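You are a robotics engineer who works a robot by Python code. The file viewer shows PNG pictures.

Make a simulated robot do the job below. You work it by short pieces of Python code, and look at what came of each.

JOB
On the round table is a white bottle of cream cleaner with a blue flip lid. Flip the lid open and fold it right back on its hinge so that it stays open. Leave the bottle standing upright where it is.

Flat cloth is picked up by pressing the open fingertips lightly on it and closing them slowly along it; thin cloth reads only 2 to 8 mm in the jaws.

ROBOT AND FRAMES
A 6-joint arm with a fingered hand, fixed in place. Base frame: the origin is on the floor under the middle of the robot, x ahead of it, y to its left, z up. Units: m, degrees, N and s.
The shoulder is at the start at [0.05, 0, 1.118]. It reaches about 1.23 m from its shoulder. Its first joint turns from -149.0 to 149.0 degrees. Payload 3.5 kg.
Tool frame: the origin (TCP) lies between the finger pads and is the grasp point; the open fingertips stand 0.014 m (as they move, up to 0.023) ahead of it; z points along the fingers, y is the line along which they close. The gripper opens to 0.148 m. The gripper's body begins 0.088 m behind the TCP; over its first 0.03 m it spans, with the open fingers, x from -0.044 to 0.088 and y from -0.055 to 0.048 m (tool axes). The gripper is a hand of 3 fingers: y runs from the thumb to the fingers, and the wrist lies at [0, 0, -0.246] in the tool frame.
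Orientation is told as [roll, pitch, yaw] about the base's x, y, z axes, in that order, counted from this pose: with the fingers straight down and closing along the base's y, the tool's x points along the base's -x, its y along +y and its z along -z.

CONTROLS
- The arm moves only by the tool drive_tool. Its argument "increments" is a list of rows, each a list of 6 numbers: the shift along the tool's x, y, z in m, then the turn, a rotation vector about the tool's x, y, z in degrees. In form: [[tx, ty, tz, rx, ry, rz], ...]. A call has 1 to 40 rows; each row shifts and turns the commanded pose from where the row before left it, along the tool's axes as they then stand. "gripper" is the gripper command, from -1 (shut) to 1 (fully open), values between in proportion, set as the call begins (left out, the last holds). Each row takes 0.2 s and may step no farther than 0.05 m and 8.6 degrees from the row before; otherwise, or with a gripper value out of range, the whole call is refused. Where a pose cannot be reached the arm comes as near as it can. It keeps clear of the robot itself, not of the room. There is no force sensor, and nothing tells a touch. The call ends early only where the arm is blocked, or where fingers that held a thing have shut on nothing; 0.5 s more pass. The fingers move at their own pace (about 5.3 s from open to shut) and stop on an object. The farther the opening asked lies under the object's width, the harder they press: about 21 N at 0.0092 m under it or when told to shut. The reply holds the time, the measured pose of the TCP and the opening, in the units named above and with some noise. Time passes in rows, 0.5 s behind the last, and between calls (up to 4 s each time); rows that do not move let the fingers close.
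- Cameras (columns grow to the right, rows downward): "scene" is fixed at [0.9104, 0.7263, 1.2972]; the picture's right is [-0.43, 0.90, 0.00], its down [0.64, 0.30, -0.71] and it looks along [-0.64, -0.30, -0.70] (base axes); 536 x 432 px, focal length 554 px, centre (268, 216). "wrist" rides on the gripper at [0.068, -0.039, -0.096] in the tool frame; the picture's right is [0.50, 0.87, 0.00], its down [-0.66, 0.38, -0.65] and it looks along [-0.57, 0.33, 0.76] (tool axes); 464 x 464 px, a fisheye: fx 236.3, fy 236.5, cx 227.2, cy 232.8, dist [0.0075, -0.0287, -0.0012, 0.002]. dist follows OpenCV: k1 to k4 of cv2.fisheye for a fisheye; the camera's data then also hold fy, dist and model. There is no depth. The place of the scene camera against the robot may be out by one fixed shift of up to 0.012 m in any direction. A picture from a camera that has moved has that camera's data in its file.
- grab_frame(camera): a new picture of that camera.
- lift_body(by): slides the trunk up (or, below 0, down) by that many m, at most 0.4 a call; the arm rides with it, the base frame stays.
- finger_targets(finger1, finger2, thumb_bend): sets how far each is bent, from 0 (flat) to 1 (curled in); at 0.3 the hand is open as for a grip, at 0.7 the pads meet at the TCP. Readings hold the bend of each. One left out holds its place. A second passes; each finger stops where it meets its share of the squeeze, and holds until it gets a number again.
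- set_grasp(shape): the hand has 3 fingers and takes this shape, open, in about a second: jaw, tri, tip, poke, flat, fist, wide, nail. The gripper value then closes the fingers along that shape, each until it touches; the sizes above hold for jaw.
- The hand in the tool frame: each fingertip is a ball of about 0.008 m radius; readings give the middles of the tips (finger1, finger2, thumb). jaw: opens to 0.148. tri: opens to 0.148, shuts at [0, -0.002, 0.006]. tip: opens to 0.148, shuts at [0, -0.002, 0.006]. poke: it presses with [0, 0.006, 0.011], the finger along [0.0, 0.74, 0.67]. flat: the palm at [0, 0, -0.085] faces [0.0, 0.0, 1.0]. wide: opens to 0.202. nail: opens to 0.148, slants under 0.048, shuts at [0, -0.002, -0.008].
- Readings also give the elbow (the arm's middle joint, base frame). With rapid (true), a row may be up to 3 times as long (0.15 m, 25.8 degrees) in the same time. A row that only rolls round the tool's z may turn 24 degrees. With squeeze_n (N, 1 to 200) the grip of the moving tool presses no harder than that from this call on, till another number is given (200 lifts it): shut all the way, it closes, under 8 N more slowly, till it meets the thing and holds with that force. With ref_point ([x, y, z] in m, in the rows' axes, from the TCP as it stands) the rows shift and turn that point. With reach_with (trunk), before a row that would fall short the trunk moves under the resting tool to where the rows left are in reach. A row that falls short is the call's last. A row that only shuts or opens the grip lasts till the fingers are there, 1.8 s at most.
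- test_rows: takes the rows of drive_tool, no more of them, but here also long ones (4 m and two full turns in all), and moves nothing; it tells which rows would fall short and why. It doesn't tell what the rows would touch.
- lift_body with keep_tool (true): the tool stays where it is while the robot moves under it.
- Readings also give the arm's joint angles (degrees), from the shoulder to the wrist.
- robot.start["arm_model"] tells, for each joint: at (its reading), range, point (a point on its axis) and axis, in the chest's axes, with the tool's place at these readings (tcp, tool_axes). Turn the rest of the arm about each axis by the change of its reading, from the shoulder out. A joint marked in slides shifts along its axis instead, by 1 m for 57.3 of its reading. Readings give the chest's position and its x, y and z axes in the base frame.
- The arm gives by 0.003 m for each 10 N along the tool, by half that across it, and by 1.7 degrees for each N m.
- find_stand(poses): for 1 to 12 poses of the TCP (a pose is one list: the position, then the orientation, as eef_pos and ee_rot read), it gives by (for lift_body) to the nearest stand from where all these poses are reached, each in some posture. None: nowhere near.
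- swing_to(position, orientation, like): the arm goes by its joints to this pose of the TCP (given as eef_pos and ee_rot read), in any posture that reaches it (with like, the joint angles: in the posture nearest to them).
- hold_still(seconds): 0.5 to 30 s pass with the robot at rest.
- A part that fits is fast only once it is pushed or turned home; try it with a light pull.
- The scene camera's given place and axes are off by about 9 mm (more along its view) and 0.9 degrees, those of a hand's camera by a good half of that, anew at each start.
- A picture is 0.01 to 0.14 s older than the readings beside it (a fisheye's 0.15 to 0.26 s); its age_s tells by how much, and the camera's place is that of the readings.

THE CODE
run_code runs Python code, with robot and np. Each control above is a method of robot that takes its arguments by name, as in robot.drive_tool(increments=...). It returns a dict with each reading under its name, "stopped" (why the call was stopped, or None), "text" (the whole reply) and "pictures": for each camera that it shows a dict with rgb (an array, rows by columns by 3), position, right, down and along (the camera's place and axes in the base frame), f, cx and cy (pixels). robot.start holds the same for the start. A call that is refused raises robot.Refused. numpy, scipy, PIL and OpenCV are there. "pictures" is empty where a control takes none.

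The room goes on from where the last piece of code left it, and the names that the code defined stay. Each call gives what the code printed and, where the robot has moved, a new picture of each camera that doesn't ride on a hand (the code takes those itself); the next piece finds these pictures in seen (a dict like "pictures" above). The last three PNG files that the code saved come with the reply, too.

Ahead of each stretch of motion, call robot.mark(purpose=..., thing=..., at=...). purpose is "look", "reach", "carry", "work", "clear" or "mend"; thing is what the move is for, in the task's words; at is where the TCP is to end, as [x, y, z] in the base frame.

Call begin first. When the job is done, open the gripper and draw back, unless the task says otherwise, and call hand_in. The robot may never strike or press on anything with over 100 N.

Request:
begin()

```text
The code runs in /workdir/runs/start0.
t: 0.0
eef_pos: [0.1189, 0.4984, 0.8726]
ee_rot: [0.1, 0.1, 0.1]
width: 0.1479
shape: jaw
bend: [0.3, 0.3, 0.3]
fingertips: [[0.0707, 0.0414, 0.0065], [-0.0709, 0.0414, 0.0062], [0.0002, -0.0822, 0.0052]]
joint angles: [-82.1, 0.0, 1.8, 1.8, 0.0, -90.0, -7.9]
elbow: [0.1062, 0.3976, 1.1163]
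trunk travel left (down, up): [-0.633, 0.337]
chest position: [-0.0017, 0.0002, 1.1184]
chest axes: [[1.0, 0.0, 0.0], [0.0, 1.0, -0.0001], [0.0, 0.0001, 1.0]]
at 0 s; pictures: scene
```

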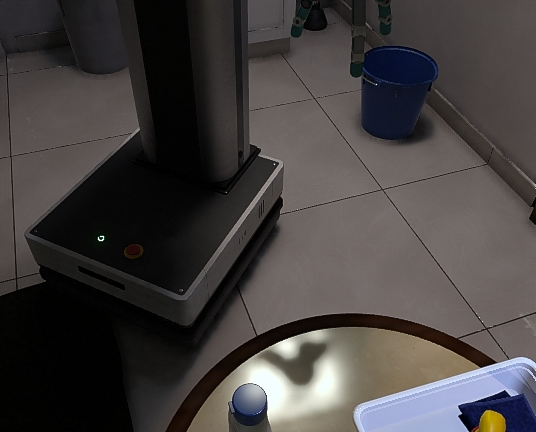

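```python
from PIL import Image
import json
s=robot.start
for k,v in s.items():
    if k not in('pictures','text'): print(k,v)
p=s['pictures']['scene']
print({k:v for k,v in p.items() if k!='rgb'})
Image.fromarray(p['rgb']).resize((1608,1296),Image.LANCZOS).save('s.png')
Image.fromarray(p['rgb'][352:432,200:300]).resize((1000,800),Image.BICUBIC).save('c.png')
w=robot.grab_frame(camera='wrist')
pw=w['pictures']['wrist']
print({k:v for k,v in pw.items() if k!='rgb'})
Image.fromarray(pw['rgb']).resize((928,928),Image.LANCZOS).save('w.png')
```

```text
stopped None
t 0.0
eef_pos [0.1189, 0.4984, 0.8726]
ee_rot [0.1, 0.1, 0.1]
width 0.1479
shape jaw
bend [0.3, 0.3, 0.3]
fingertips [[0.0707, 0.0414, 0.0065], [-0.0709, 0.0414, 0.0062], [0.0002, -0.0822, 0.0052]]
joint angles [-82.1, 0.0, 1.8, 1.8, 0.0, -90.0, -7.9]
elbow [0.1062, 0.3976, 1.1163]
trunk travel left (down, up) [-0.633, 0.337]
chest position [-0.0017, 0.0002, 1.1184]
chest axes [[1.0, 0.0, 0.0], [0.0, 1.0, -0.0001], [0.0, 0.0001, 1.0]]
arm_model {'at': [-82.06, 0.0, 1.79, 1.78, -0.01, -90.0, -7.94], 'range': [[-147.0, 147.0], [0.0, 0.0], [0.0, 16.0], [0.0, 16.0], [-164.0, 164.0], [-115.0, 115.0], [-172.0, 172.0]], 'point': [[0.05, -0.0001, -0.1099], [0.05, -0.0002, 0.0001], [0.0985, 0.3476, 0.0001], [0.1056, 0.3983, 0.0001], [0.1056, 0.3983, 0.0001], [0.1194, 0.4973, 0.0001], [0.1194, 0.4973, -0.0649]], 'axis': [[0.0, 0.0001, -1.0], [0.0, 0.0, 0.0], [0.1382, 0.9904, 0.0001], [0.1382, 0.9904, 0.0001], [0.1382, 0.9904, 0.0001], [0.9904, -0.1382, 0.0], [0.0001, 0.0001, -1.0]], 'slides': [False, False, True, True, False, False, False], 'tcp': [0.1194, 0.4974, -0.2455], 'tool_axes': [[-1.0, -0.0001, -0.0001], [-0.0001, 1.0, 0.0001], [0.0001, 0.0001, -1.0]]}
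{'position': array([0.9104, 0.7263, 1.2972]), 'right': array([-0.4291,  0.9032,  0.    ]), 'down': array([ 0.6353,  0.3018, -0.7108]), 'along': array([-0.6421, -0.305 , -0.7034]), 'f': 553.9, 'cx': 268.0, 'cy': 216.0, 'age_s': 0.106}
{'position': array([0.0516, 0.4566, 0.97  ]), 'right': array([-0.5002,  0.8659, -0.001 ]), 'down': array([0.6547, 0.3791, 0.6539]), 'along': array([ 0.5666,  0.3265, -0.7565]), 'f': 236.3, 'cx': 227.2, 'cy': 232.8, 'fy': 236.5, 'dist': array([ 0.0075, -0.0287, -0.0012,  0.002 ]), 'model': 'fisheye', 'age_s': 0.237}
at 0 s; pictures: s.png, c.png, w.png
```

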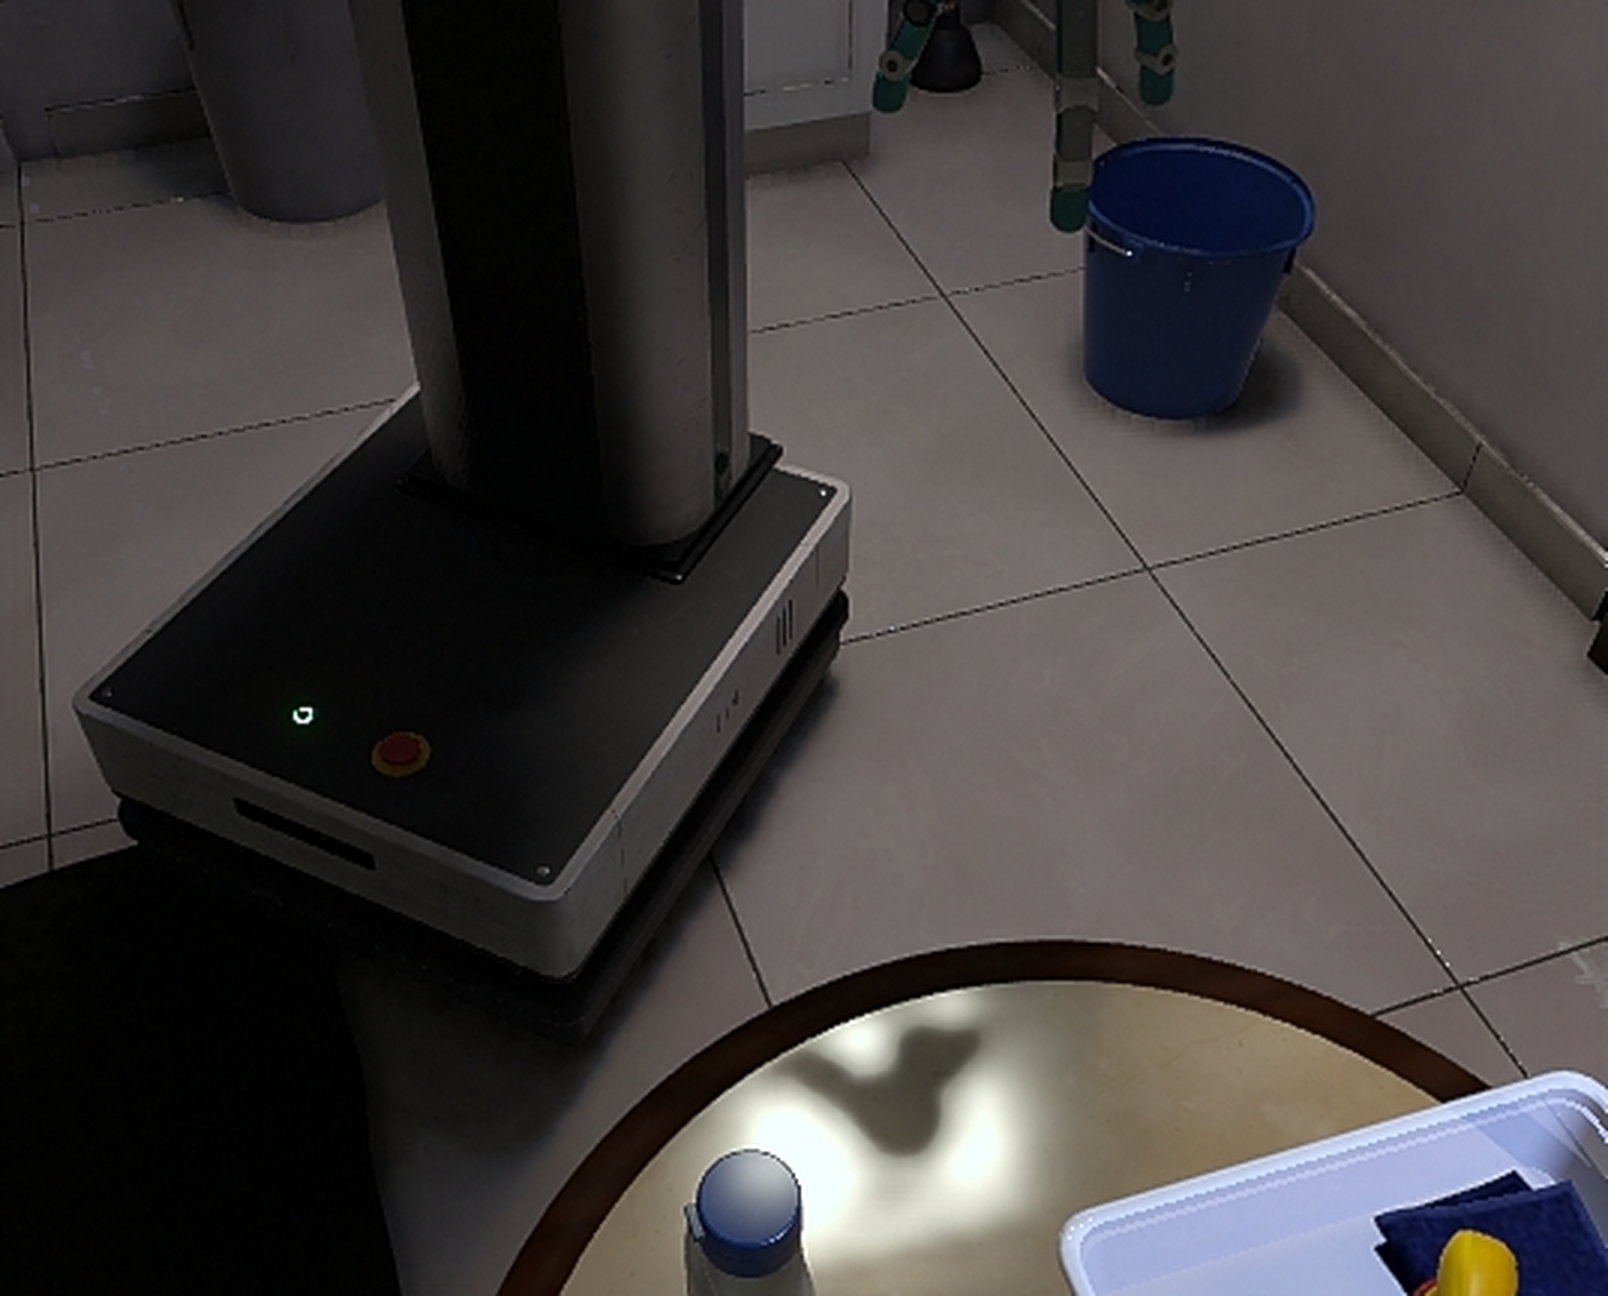

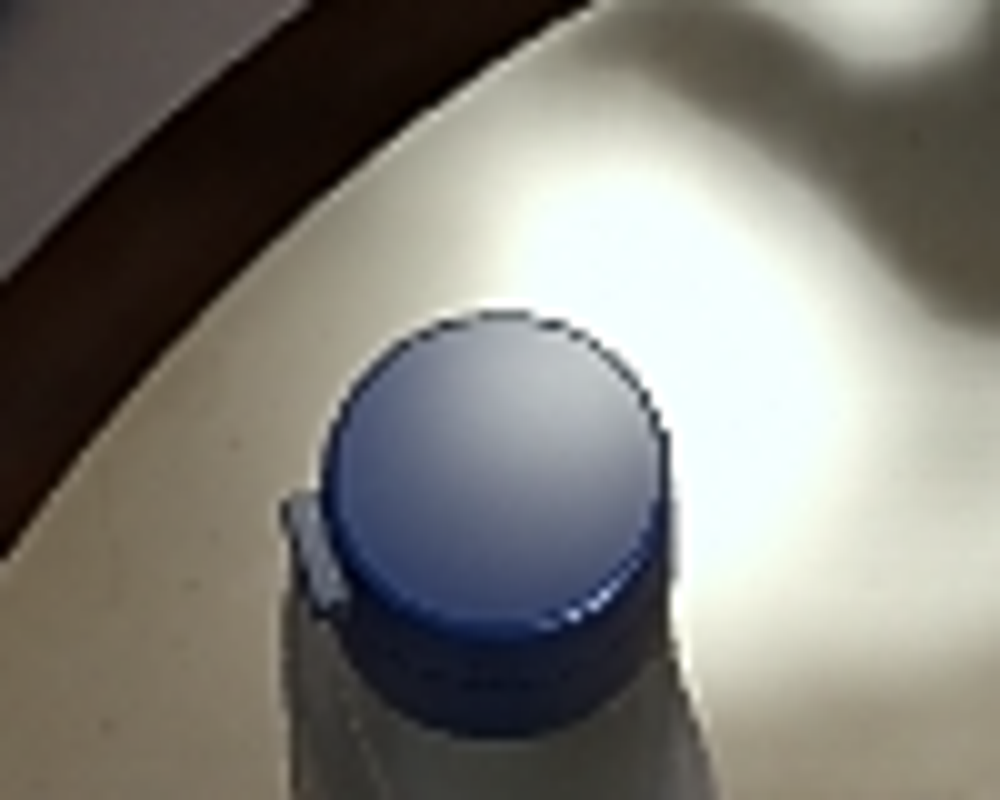

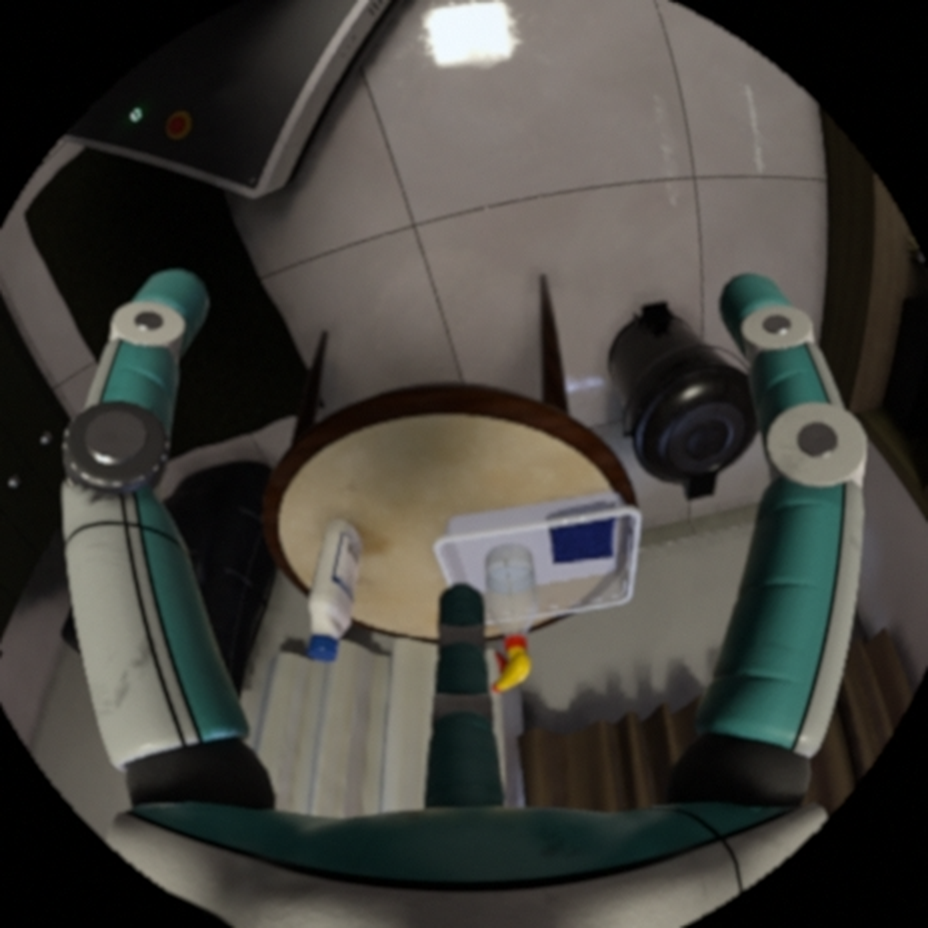

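```python
import cv2
from scipy.spatial.transform import Rotation as Rot
def ray(p,u,v):
    if p.get('model')=='fisheye':
        K=np.array([[p['f'],0,p['cx']],[0,p['fy'],p['cy']],[0,0,1]])
        x=(u-p['cx'])/p['f']; y=(v-p['cy'])/p['fy']; rd=np.hypot(x,y); th=rd
        k=p['dist']
        for _ in range(30):
            th=rd/(1+k[0]*th**2+k[1]*th**4+k[2]*th**6+k[3]*th**8)
        d=np.array([x/rd*np.sin(th),y/rd*np.sin(th),np.cos(th)])
    else:
        d=np.array([(u-p['cx'])/p['f'],(v-p['cy'])/p['f'],1])
    d=d[0]*p['right']+d[1]*p['down']+d[2]*p['along']
    return np.array(p['position']),d/np.linalg.norm(d)
def proj(p,X):
    X=np.atleast_2d(X)-p['position']
    x=X@p['right'];y=X@p['down'];z=X@p['along']
    if p.get('model')=='fisheye':
        r=np.hypot(x,y);th=np.arctan2(r,z);k=p['dist']
        rd=th*(1+k[0]*th**2+k[1]*th**4+k[2]*th**6+k[3]*th**8)
        return np.c_[p['cx']+p['f']*rd*x/r,p['cy']+p['fy']*rd*y/r]
    return np.c_[p['cx']+p['f']*x/z,p['cy']+p['f']*y/z]
def tri(rs):
    A=np.zeros((3,3));b=np.zeros(3)
    for o,d in rs:
        M=np.eye(3)-np.outer(d,d);A+=M;b+=M@o
    X=np.linalg.solve(A,b)
    return X,[np.linalg.norm(np.cross(X-o,d)) for o,d in rs]
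def atz(p,u,v,z):
    o,d=ray(p,u,v);return o+d*(z-o[2])/d[2]
def crop(p,x0,y0,x1,y1,k,name,gamma=1.0):
    im=p['rgb'][y0:y1,x0:x1].astype(float)/255
    im=(im**gamma*255).astype(np.uint8)
    im=Image.fromarray(im).resize(((x1-x0)*k,(y1-y0)*k),Image.BICUBIC); im.save(name); return im
S0=p;W0=pw
X,e=tri([ray(S0,249.3,398.8),ray(W0,160.3,326.5)]);print(X,e,np.linalg.norm(X-S0['position']))
print('diam',35/553.9*((X-S0['position'])@S0['along']))
print('estop',tri([ray(S0,133,249.5),ray(W0,88.5,62)]))
print('led',tri([ray(S0,100.5,238),ray(W0,67.5,57)]))
crop(W0,135,245,205,340,10,'c.png')
crop(S0,215,375,285,432,16,'c2.png',0.6)
```

```text
[0.63983939 0.58090437 0.69319655] [np.float64(0.00659909423001739), np.float64(0.006599094230017703)] 0.6776157492777286
diam 0.04062556990020248
estop (array([0.20474356, 0.02157161, 0.23743257]), [np.float64(0.012470175765538011), np.float64(0.012470175765537847)])
led (array([ 0.20581564, -0.08167169,  0.23273744]), [np.float64(0.012458315733198876), np.float64(0.012458315733198852)])
at 0 s; pictures: c.png, c2.png
```

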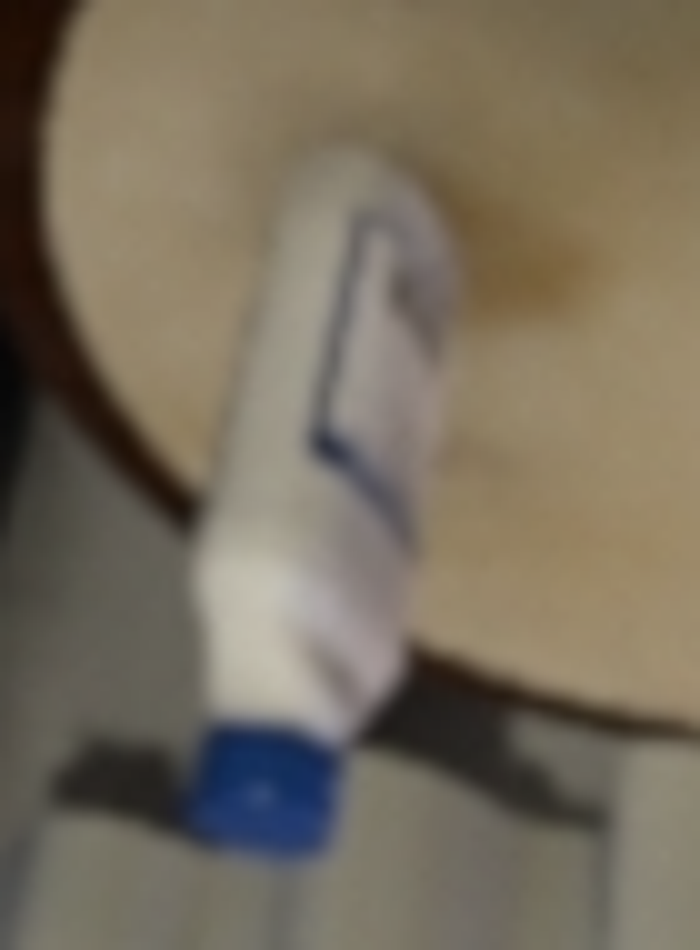

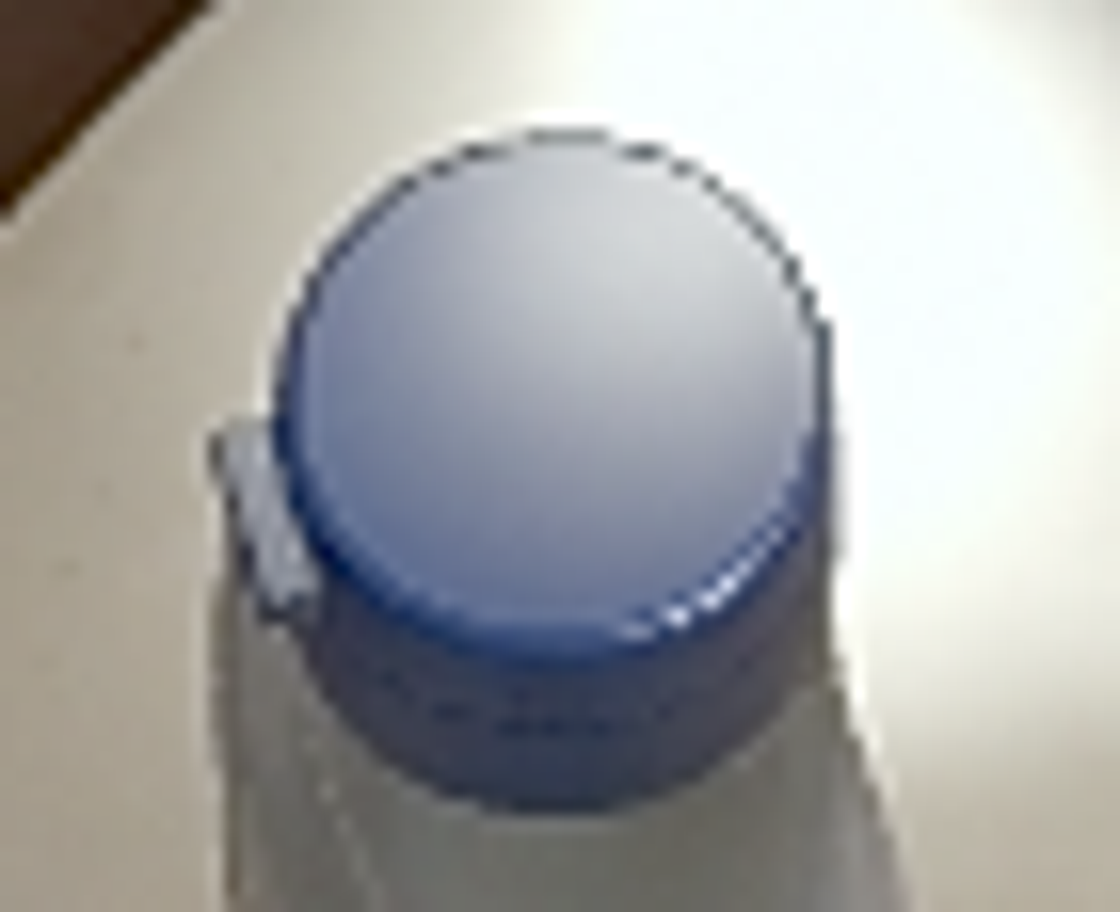

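```python
R0=np.diag([-1.,1,-1])
def Rof(e): return Rot.from_euler('xyz',e,degrees=True).as_matrix()@R0
def eul(R): return Rot.from_matrix(R@R0.T).as_euler('xyz',degrees=True)
def az(a): return np.array([np.cos(np.radians(a)),np.sin(np.radians(a)),0])
Z=np.array([0,0,1.])
C0=X.copy()
for z in (0.42,0.44,0.46,0.48): print(z,atz(W0,170,259.5,z),atz(W0,172,266,z))
print('spray',tri([ray(S0,492,418),ray(W0,251,343)]))
print('tub corner',tri([ray(S0,356,408),ray(W0,218,271)]))
def Rtool(a,rollcw=0,pitch=0):
    z=az(a)*np.cos(np.radians(pitch))-Z*np.sin(np.radians(pitch)); r=az(a-90); d=np.cross(z,r)
    q=np.radians(30+rollcw); x=np.cos(q)*r+np.sin(q)*d
    return np.c_[x,np.cross(z,x),z]
def rows_from(P,R,poses):
    rows=[]
    for p2,R2 in poses:
        rows.append(list(R.T@(p2-P))+list(Rot.from_matrix(R.T@R2).as_rotvec(degrees=True)))
        P,R=p2,R2
    return [[float(x) for x in r] for r in rows]
def interp(P,R,P2,R2,n,ease=False):
    rv=Rot.from_matrix(R.T@R2).as_rotvec()
    out=[]
    for i in range(1,n+1):
        s=i/n
        if ease: s=0.5*s+0.5*(3*s*s-2*s**3)
        out.append((P+(P2-P)*s,R@Rot.from_rotvec(rv*s).as_matrix()))
    return out
Rg=Rtool(51.4); Pg=C0+0.015*az(-48.6)+0.007*Z-0.006*Rg[:,2]
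Pp=Pg-0.085*Rg[:,2]
P=np.array(s['eef_pos']);R=Rof(s['ee_rot'])
print(Pp,eul(Rg),np.degrees(Rot.from_matrix(R.T@Rg).magnitude()))
print(robot.find_stand(poses=[list(Pp)+list(eul(Rg)),list(Pg)+list(eul(Rg))])['text'])
print(robot.test_rows(increments=rows_from(P,R,interp(P,R,Pp,Rg,24)))['text'])
print(robot.test_rows(increments=[[0,0,0.02,0,0,0]]*20)['text'])
```

```text
0.42 [0.67079585 0.58239781 0.42      ] [0.69996855 0.60087995 0.42      ]
0.44 [0.64827964 0.57782334 0.44      ] [0.67639151 0.59563341 0.44      ]
0.46 [0.62576342 0.57324888 0.46      ] [0.65281447 0.59038687 0.46      ]
0.48 [0.60324721 0.56867441 0.48      ] [0.62923744 0.58514032 0.48      ]
spray (array([0.55810557, 0.82737496, 0.71395152]), [np.float64(0.0023671615471742746), np.float64(0.0023671615471742265)])
tub corner (array([0.51523259, 0.68658058, 0.53649821]), [np.float64(0.006362715374290399), np.float64(0.0063627153742903605)])
[0.59298603 0.49853434 0.70019655] [-90.  -30.  141.4] 133.05362707171517
by: None
would fall short: row 1, 2, 3, 4, 5, 6, 7, 8, 9, 10, 11, 12, 13, 14, 15, 16, 17, 18, 19, 20, 21, 22, 23, 24 (row 1: the arm can't take that pose from this posture; short by 0.017 m and 5.0 degrees; no clear posture reaches the last pose from here; with reach_with the robot looks for a place from which the rows are in reach)
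fingertips at the last pose, as now bent (base frame): [[0.63, 0.475, 0.63], [0.534, 0.552, 0.701], [0.629, 0.476, 0.772]]
would fall short: row 1, 2, 3, 4, 5, 6, 7, 8, 9, 10, 11, 12, 13, 14, 15, 16, 17, 18, 19, 20 (row 1: the arm can't take that pose from this posture; short by 0.02 m and 0.0 degrees; the last pose is in reach with the trunk moved by -0.4 m; with reach_with the robot looks for a place from which the rows are in reach)
fingertips at the last pose, as now bent (base frame): [[0.048, 0.538, 0.467], [0.19, 0.538, 0.467], [0.119, 0.415, 0.467]]
at 0 s; pictures: scene
```

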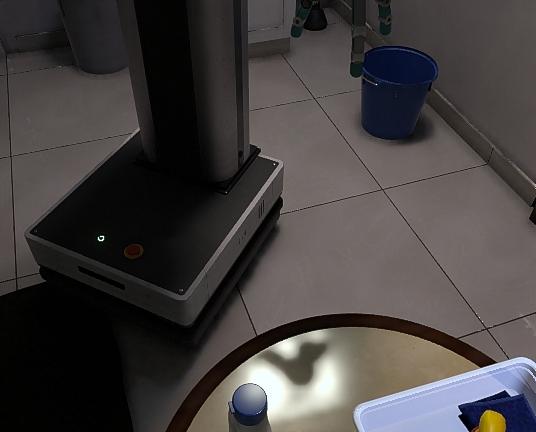

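```python
for rows in ([[0,0,0.002,0,0,0]]*10,[[-0.02,0,0,0,0,0]]*10,[[0,0,0,0,0,8]]*10):
    print(robot.test_rows(increments=rows)['text'])
L=0.2456
def wpath(W1,R1,W2,R2,n,ease=False):
    return [(w+L*r[:,2],r) for w,r in interp(W1,R1,W2,R2,n,ease)]
W1=P-L*R[:,2]; W2=Pp-L*Rg[:,2]; print(W1,W2)
W2b=W2.copy();W2b[2]=W1[2]
r=robot.test_rows(increments=rows_from(P,R,wpath(W1,R,W2b,Rg,24)));print(r)
print(robot.find_stand(poses=[list(W2b+L*Rg[:,2])+list(eul(Rg))])['text'])
for dz in (-0.1,-0.38,-0.39,-0.4,-0.41,-0.42):
    print(dz,robot.find_stand(poses=[list(W2b+L*Rg[:,2]+dz*Z)+list(eul(Rg))])['text'])
```

```text
would fall short: row 2, 4, 6, 8, 10 (row 2: the arm can't take that pose from this posture; short by 0.004 m and 0.0 degrees; no clear posture reaches the last pose from here; with reach_with the robot looks for a place from which the rows are in reach)
fingertips at the last pose, as now bent (base frame): [[0.048, 0.538, 0.847], [0.19, 0.538, 0.847], [0.119, 0.415, 0.847]]
every row is in reach
fingertips at the last pose, as now bent (base frame): [[0.248, 0.538, 0.867], [0.39, 0.539, 0.867], [0.319, 0.415, 0.867]]
every row is in reach
fingertips at the last pose, as now bent (base frame): [[0.147, 0.575, 0.867], [0.172, 0.435, 0.867], [0.039, 0.483, 0.867]]
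[0.1193294  0.4979721  1.11819925] [0.4397612  0.30659291 0.70019655]
{'stopped': None, 'text': 'would fall short: row 23, 24 (row 23: joint 6 at its end (1 is at the shoulder); short by 0.013 m and 5.0 degrees; another posture of the arm reaches the last pose; with reach_with the robot looks for a place from which the rows are in reach)\nfingertips at the last pose, as now bent (base frame): [[0.629, 0.476, 1.048], [0.533, 0.553, 1.119], [0.629, 0.476, 1.19]]', 'would fall short': 'row 23, 24 (row 23: joint 6 at its end (1 is at the shoulder); short by 0.013 m and 5.0 degrees; another posture of the arm reaches the last pose; with reach_with the robot looks for a place from which the rows are in reach)', 'fingertips at the last pose, as now bent (base frame)': [[0.629, 0.476, 1.048], [0.533, 0.553, 1.119], [0.629, 0.476, 1.19]], 'pictures': {}}
by: 0.0
-0.1 by: -0.1
-0.38 by: None
-0.39 by: None
-0.4 by: -0.4
-0.41 by: None
-0.42 by: None
at 0 s; pictures: scene
```

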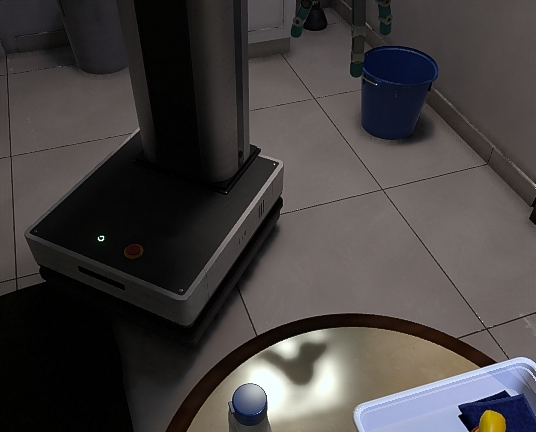

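```python
SH=np.array([0.0495,0,0])
def rv(ax,a): return Rot.from_rotvec(np.array(ax,float)*np.radians(a)).as_matrix()
def fk(q,zw):   # q: azimuth, radius, j5,j6,j7
    u=az(q[0]);v=az(q[0]-90)
    Rb=np.c_[-v,Z,u]
    R=rv(u,q[2])@rv(v,q[3])@rv(u,q[4])@Rb
    return SH+u*q[1]+zw*Z+L*R[:,2],R
def ik(P,R):
    W=P-L*R[:,2]-SH; a=np.degrees(np.arctan2(W[1],W[0]));r=np.hypot(W[0],W[1])
    u=az(a);v=az(a-90);z=R[:,2]
    j6=-np.degrees(np.arccos(z@u)); j5=np.degrees(np.arctan2(-z@v,-z[2]))
    M=(rv(u,j5)@rv(v,j6)@np.c_[-v,Z,u]).T@R
    return np.array([a,r,j5,j6,np.degrees(np.arctan2(M[1,0],M[0,0]))]),W[2]
q0,zw=ik(P,R);print(q0,zw)
Rg=Rtool(51.4,rollcw=13,pitch=7)
Pg=C0+0.019*az(-48.6)+0.003*Z-0.006*Rg[:,2]
Pp=Pg-0.07*az(45)
q1,zw1=ik(Pp,Rg);print(q1,zw1,zw1-zw,ik(Pg,Rg))
n=26
ss=np.arange(1,n+1)/n; ss=0.5*ss+0.5*(3*ss**2-2*ss**3)
poses=[fk(q0+(q1-q0)*a,zw) for a in ss]
rows=rows_from(P,R,poses)
print(np.linalg.norm(np.array(rows)[:,:3],axis=1).max(),np.linalg.norm(np.array(rows)[:,3:],axis=1).max())
print(robot.test_rows(increments=rows)['text'])
print(np.round([p_ for p_,_ in poses[::4]],3))
```

```text
[ 82.01760383   0.50284426   0.11306638 -89.915053    -8.08239272] 1.1181992518603767
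[ 39.00110261   0.51163484  60.23713834 -14.21142563 162.00155045] 0.7268588720965957 -0.391340379763781 (array([ 39.7221913 ,   0.58129755,  58.75820147, -13.59007561,
       163.52507964]), np.float64(0.7268588720965957))
0.03216408081334632 12.35385035174431
every row is in reach
fingertips at the last pose, as now bent (base frame): [[0.616, 0.493, 1.011], [0.542, 0.568, 1.107], [0.651, 0.487, 1.148]]
[[0.123 0.505 0.873]
 [0.149 0.543 0.88 ]
 [0.202 0.589 0.905]
 [0.289 0.621 0.951]
 [0.399 0.618 1.006]
 [0.508 0.578 1.053]
 [0.586 0.524 1.084]]
at 0 s; pictures: scene
```

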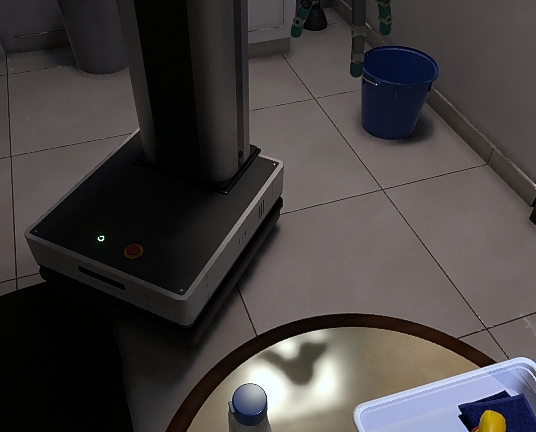

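```python
n=32
ss=np.arange(1,n+1)/n; ss=0.85*ss+0.15*(3*ss**2-2*ss**3)
while True:
    ss=np.arange(1,n+1)/n; ss=0.85*ss+0.15*(3*ss**2-2*ss**3)
    poses=[fk(q0+(q1-q0)*a,zw) for a in ss]
    rows=rows_from(np.array([0.1192,0.4977,0.8726]),Rof([0,0,0]),poses)
    if np.linalg.norm(np.array(rows)[:,3:],axis=1).max()<8.5: break
    n+=1
print(n)
robot.mark(purpose='reach',thing='blue flip lid of the cream cleaner bottle',at=[float(x) for x in Pp])
r1=robot.drive_tool(increments=rows,gripper=-0.46);print(r1['text'])
def grab(cam,n=1):
    ps=[robot.grab_frame(camera=cam) for _ in range(n)]
    p=dict(ps[-1]['pictures'][cam])
    p['rgb']=np.mean([q['pictures'][cam]['rgb'].astype(float) for q in ps],0).round().astype(np.uint8)
    for k in('position','right','down','along'): p[k]=np.mean([q['pictures'][cam][k] for q in ps],0)
    p['reply']={k:v for k,v in ps[-1].items() if k!='pictures'}
    return p
W1p=grab('wrist');print(W1p['reply'])
crop(W1p,0,0,464,464,2,'w.png')
if r1['stopped'] is None and np.linalg.norm(np.array(r1['eef_pos'])-poses[-1][0])<0.006:
    r2=robot.lift_body(by=-0.39);print(r2['text'])
    W2p=grab('wrist',4);S2=grab('scene',4)
    crop(W2p,0,0,464,464,2,'w2.png');crop(S2,60,232,360,432,4,'s2.png',0.7)
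```

```text
33
t: 7.2
eef_pos: [0.5998, 0.5112, 1.0893]
ee_rot: [-80.4, -42.6, 135.0]
width: 0.0395
shape: jaw
bend: [0.59, 0.59, 0.59]
fingertips: [[0.0234, 0.0137, 0.0062], [-0.0236, 0.0143, 0.0057], [0.0005, -0.028, 0.0059]]
joint angles: [-38.9, 0.0, 2.0, 2.0, 60.5, -14.4, 161.7]
elbow: [0.3674, 0.2543, 1.1189]
joints allow a turn about the tool's z of: [10.0, -330.0]
trunk travel left (down, up): [-0.633, 0.337]
chest position: [-0.0017, 0.0001, 1.1184]
chest axes: [[1.0, 0.0, 0.0], [0.0, 1.0, -0.0001], [0.0, 0.0001, 1.0]]
{'stopped': None, 'text': 'taken', 'taken': ''}
t: 11.9
eef_pos: [0.599, 0.512, 0.6987]
ee_rot: [-80.5, -42.6, 135.0]
width: 0.0395
shape: jaw
bend: [0.59, 0.59, 0.59]
fingertips: [[0.0234, 0.0137, 0.0062], [-0.0236, 0.0143, 0.0057], [0.0005, -0.028, 0.0059]]
joint angles: [-38.9, 0.0, 2.0, 2.0, 60.6, -14.4, 161.6]
elbow: [0.3705, 0.2579, 0.7263]
trunk travel left (down, up): [-0.243, 0.727]
chest position: [0.0007, -0.0002, 0.7272]
chest axes: [[1.0, 0.0, 0.0], [0.0, 1.0, -0.0002], [0.0, 0.0002, 1.0]]
at 12 s; pictures: scene, w.png, w2.png, s2.png
```

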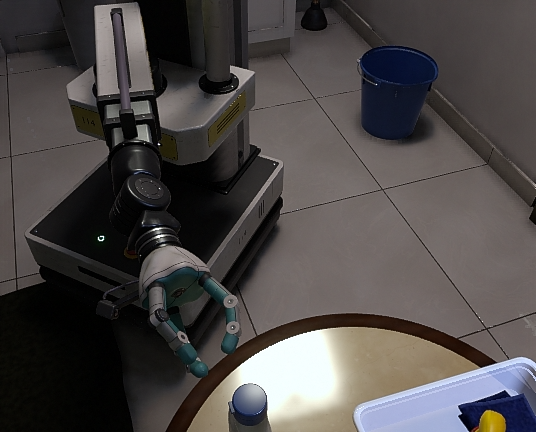

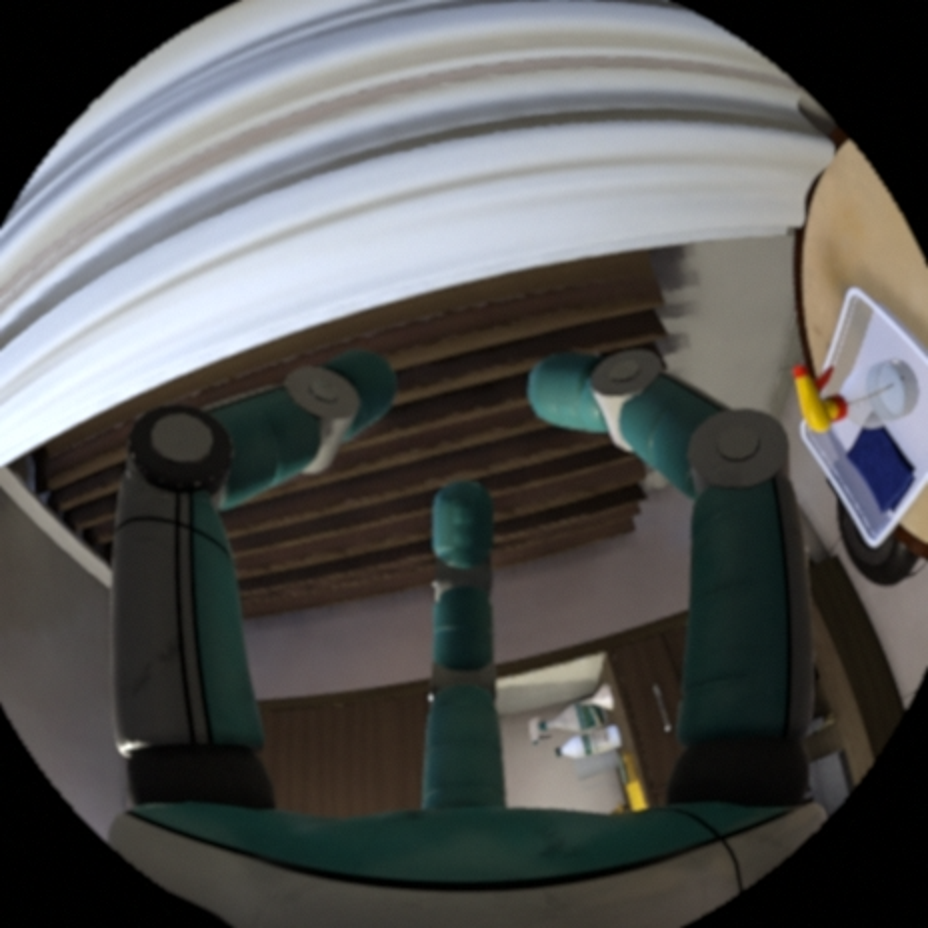

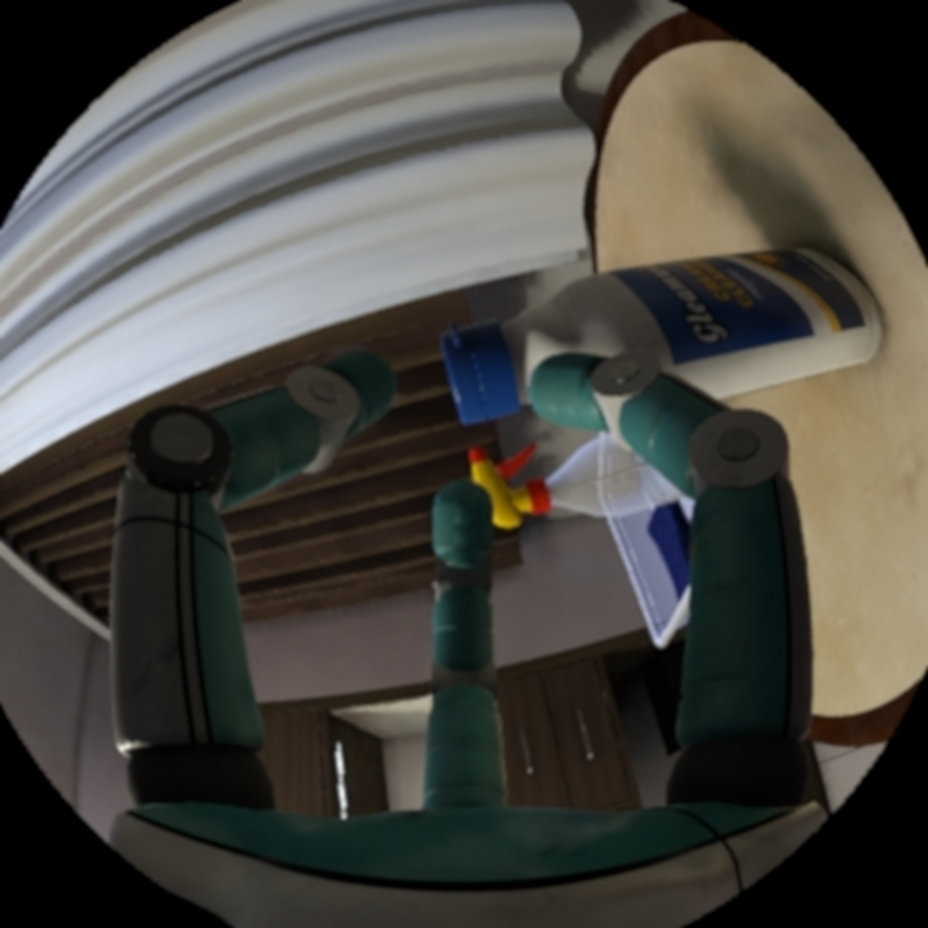

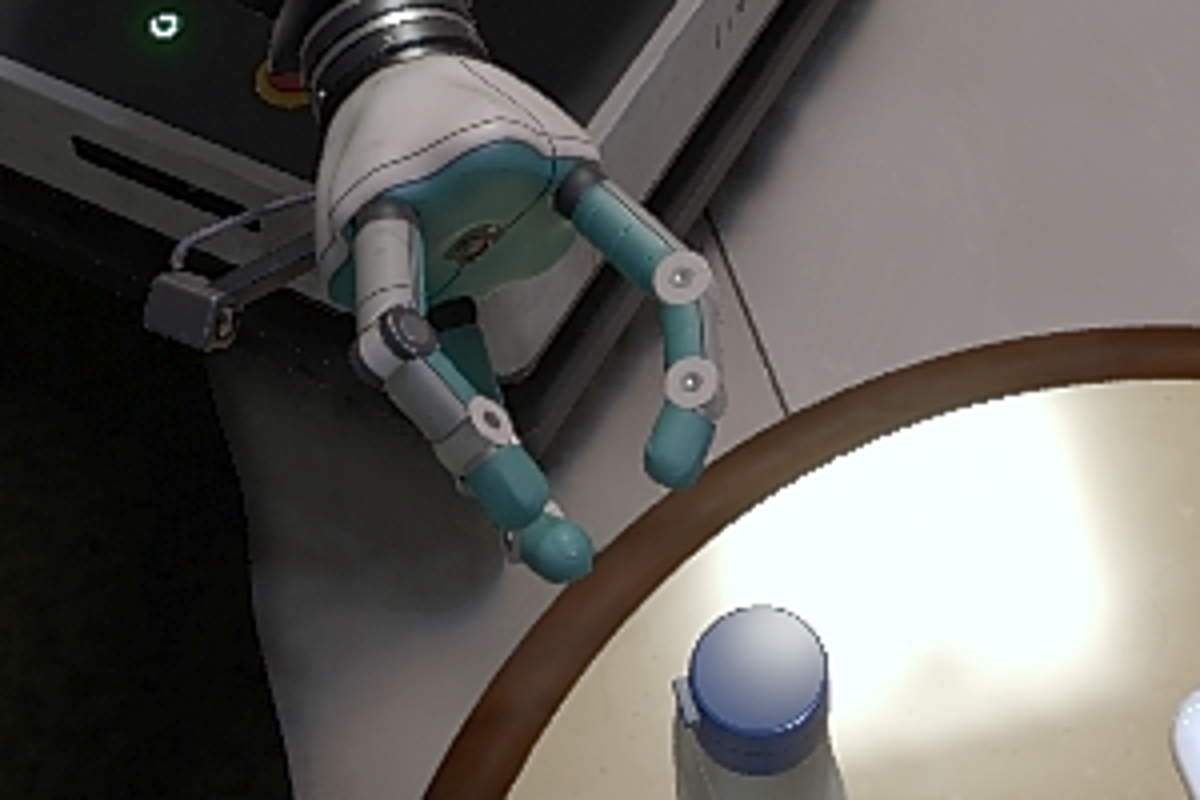

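```python
W2p=grab('wrist',12);S2=grab('scene',12)
def rect(p,target,fov_mm=120,N=1080,gamma=0.7,dist=None):
    d=target-p['position'];D=np.linalg.norm(d);d=d/D
    r=np.cross(d,Z);r/=np.linalg.norm(r);dn=np.cross(d,r)
    f=N*D/(fov_mm/1000)
    u,v=np.meshgrid(np.arange(N),np.arange(N))
    X=p['position']+d+((u.ravel()-N/2)/f)[:,None]*r+((v.ravel()-N/2)/f)[:,None]*dn
    m=proj(p,X).astype(np.float32).reshape(N,N,2)
    im=cv2.remap(p['rgb'],m[...,0],m[...,1],cv2.INTER_CUBIC)
    im=((im/255.)**gamma*255).astype(np.uint8)
    return dict(rgb=im,position=p['position'],right=r,down=dn,along=d,f=f,cx=N/2,cy=N/2)
V=rect(W2p,C0-0.015*Z,110);Image.fromarray(V['rgb']).save('v.png')
def tips(r): return np.array(r['eef_pos'])+np.array(r['fingertips'])@Rof(r['ee_rot']).T
def show(p,box,k,name,balls=(),pts=(),gamma=0.7,rad=0.008):
    im=np.array(crop(p,*box,k,name,gamma))
    def T(X): return (proj(p,X)-np.array(box[:2])+0.5)*k-0.5
    for b in balls:
        d=b-p['position'];d/=np.linalg.norm(d);a=np.cross(d,Z);a/=np.linalg.norm(a);c=np.cross(d,a)
        th=np.linspace(0,2*np.pi,40)
        for q in T(b+rad*(np.cos(th)[:,None]*a+np.sin(th)[:,None]*c)): cv2.circle(im,tuple(int(round(x)) for x in q),1,(255,0,0),-1)
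    if len(pts):
        for q in T(np.array(pts)): cv2.circle(im,tuple(int(round(x)) for x in q),1,(255,255,0),-1)
    Image.fromarray(im).save(name)
T2=tips(r2);print(T2,proj(W2p,T2),proj(S2,T2))
show(W2p,(150,145,320,295),7,'w2.png',T2)
show(S2,(165,315,285,432),9,'s2.png',T2)
```

```text
[[0.60694775 0.50950237 0.67216163]
 [0.58182182 0.53379084 0.70359995]
 [0.61939433 0.50637065 0.71797282]] [[273.22118264 197.55012199]
 [228.93573168 253.5902499 ]
 [181.65875305 196.33100622]] [[216.13752942 363.09951047]
 [241.49810346 340.99694347]
 [206.21683195 350.39103048]]
at 12 s; pictures: v.png, w2.png, s2.png
```

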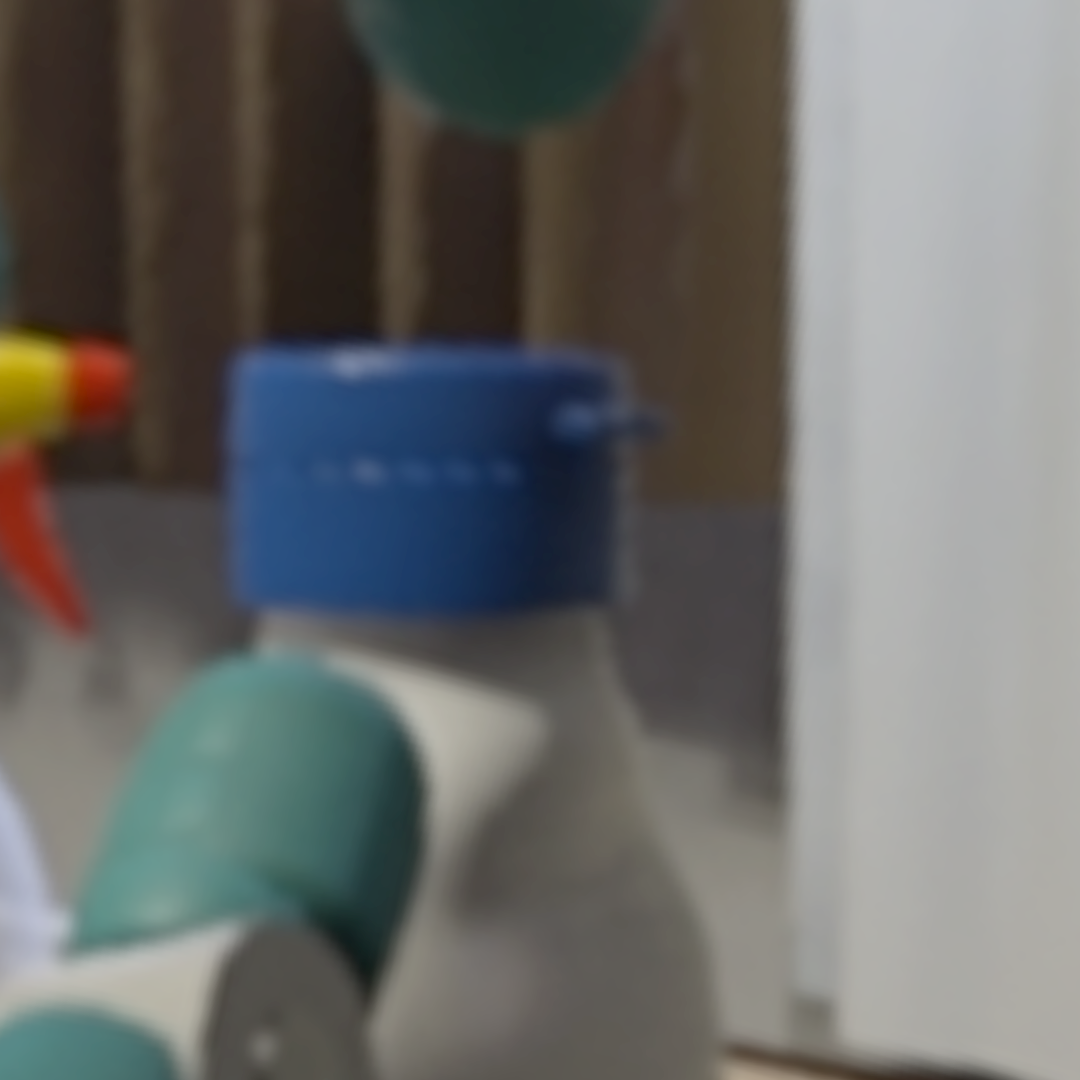

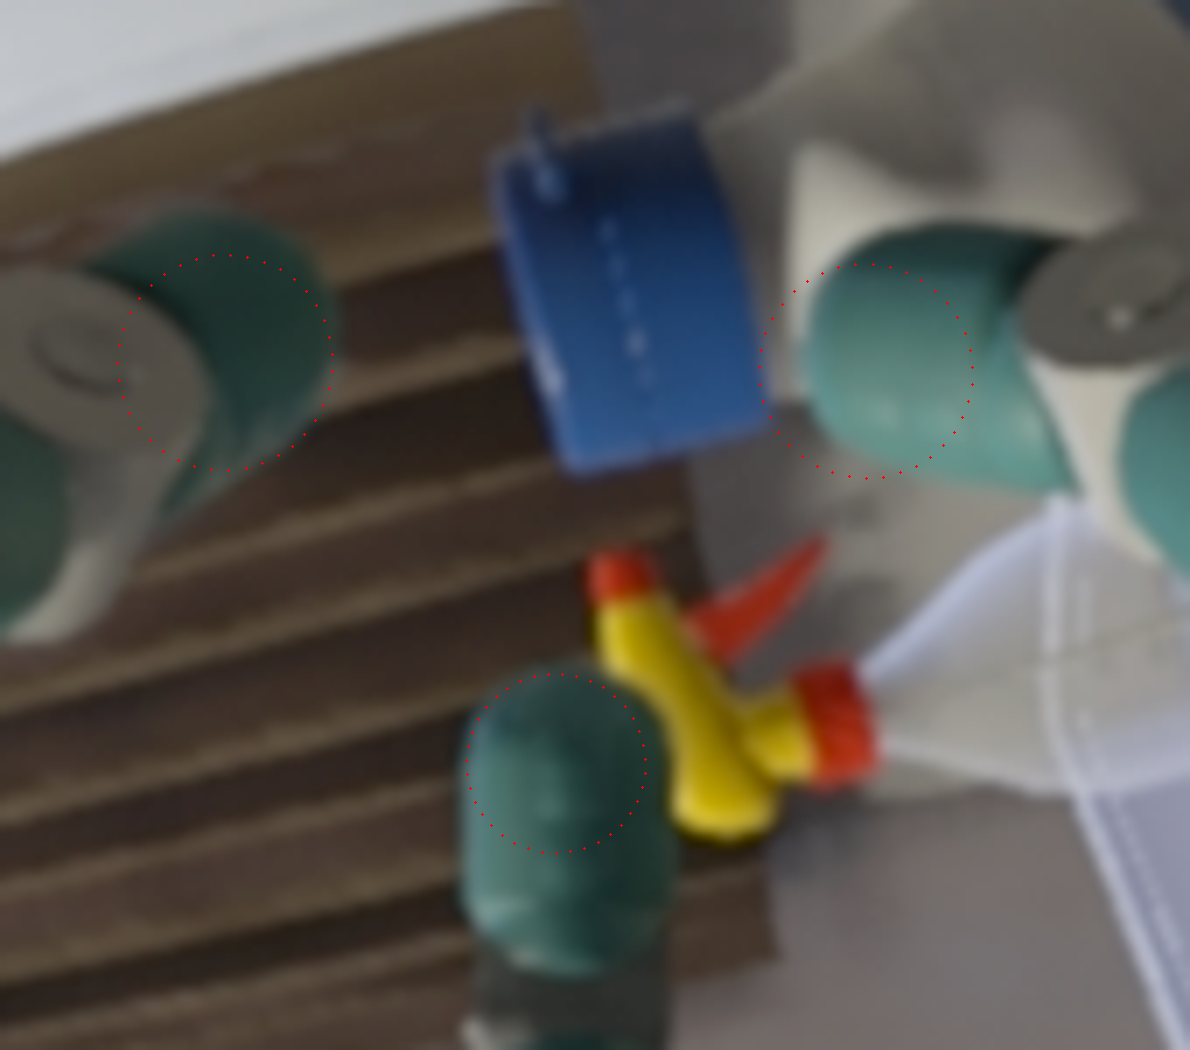

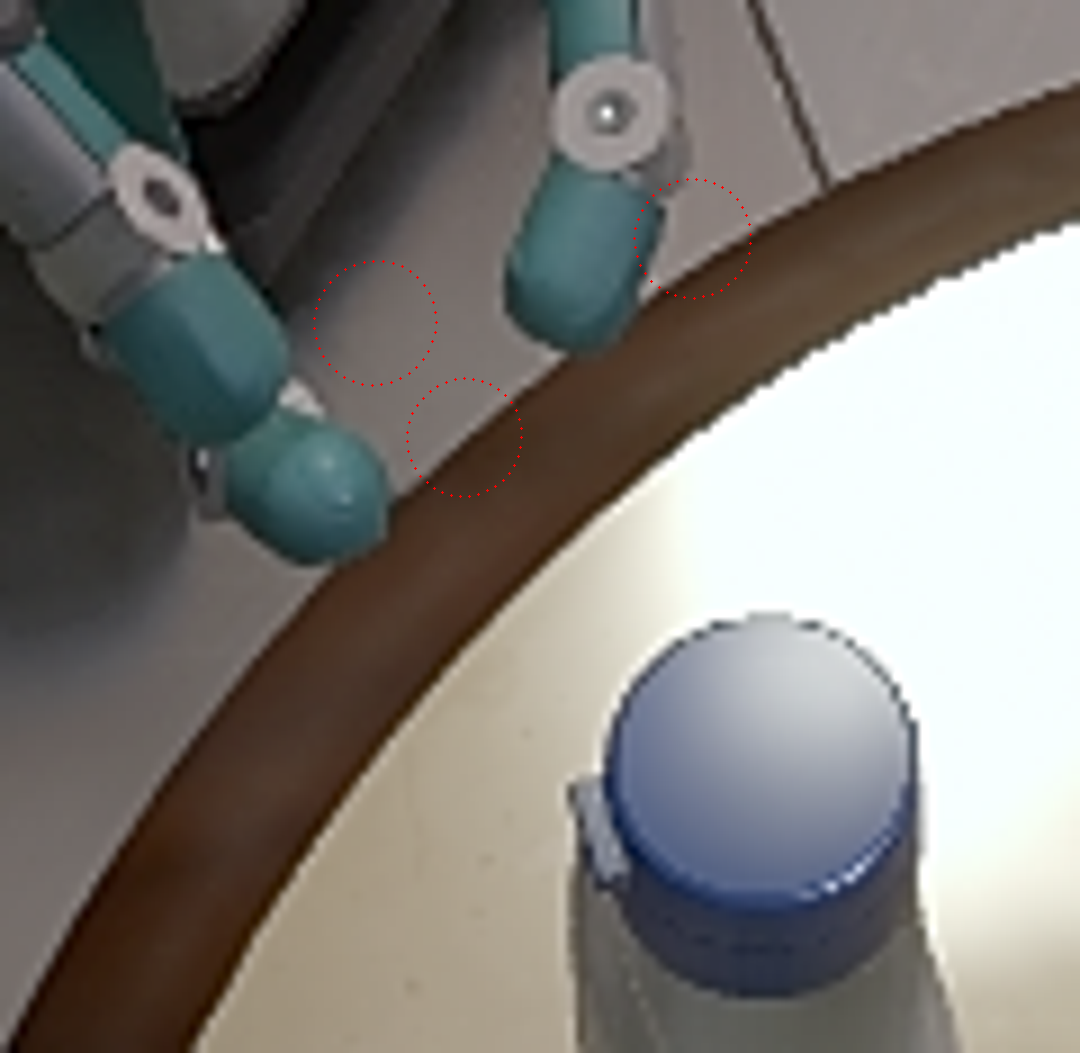

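```python
def sheet(items,name,k=10,h=14,cols=4,gamma=0.7):
    tiles=[]
    for p,(u,v) in items:
        N=2*h*k
        uu,vv=np.meshgrid(u+(np.arange(N)-N/2)/k,v+(np.arange(N)-N/2)/k)
        im=cv2.remap(p['rgb'],uu.astype(np.float32),vv.astype(np.float32),cv2.INTER_CUBIC)
        im=((im/255.)**gamma*255).astype(np.uint8)
        cv2.drawMarker(im,(N//2,N//2),(255,0,0),cv2.MARKER_CROSS,10,1)
        tiles.append(im)
    while len(tiles)%cols: tiles.append(0*tiles[0])
    Image.fromarray(np.vstack([np.hstack(tiles[i:i+cols]) for i in range(0,len(tiles),cols)])).save(name)
sheet([(W2p,(90.5,218.5)),(W2p,(160.5,194.5)),(W2p,(311.5,184.5)),(W2p,(369.5,220.5)),
       (W0,(56.5,219)),(W0,(74,160)),(W0,(388,162)),(W0,(408,219.5)),
       (S2,(162.5,314.5)),(S2,(182.3,336.3)),(S2,(229.8,300.8)),(S2,(232.2,327)),
       (S0,(297,21.3)),(S0,(386.5,19.5)),(S0,(305.5,3.5)),(S0,(385.5,1.5))],'a.png')
sheet([(S0,(133,249)),(W0,(88.5,62)),(S0,(100.5,238)),(W0,(67.5,57)),
       (S0,(382.5,189)),(W0,(206.5,112.5)),(S0,(180.5,290)),(W0,(126,90)),
       (S0,(487,328)),(W0,(347,88.5)),(S0,(249.3,398.8)),(W0,(160.3,327))],'b.png')
print(atz(S0,382.5,189,0),atz(S0,487,328,0),atz(W0,206.5,112.5,0),atz(W0,347,88.5,0))
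```

```text
[-0.56722976  0.46830502  0.        ] [-0.13593073  0.89953605  0.        ] [0.26651919 0.48346765 0.        ] [-0.16084362  0.91002731  0.        ]
at 12 s; pictures: a.png, b.png
```

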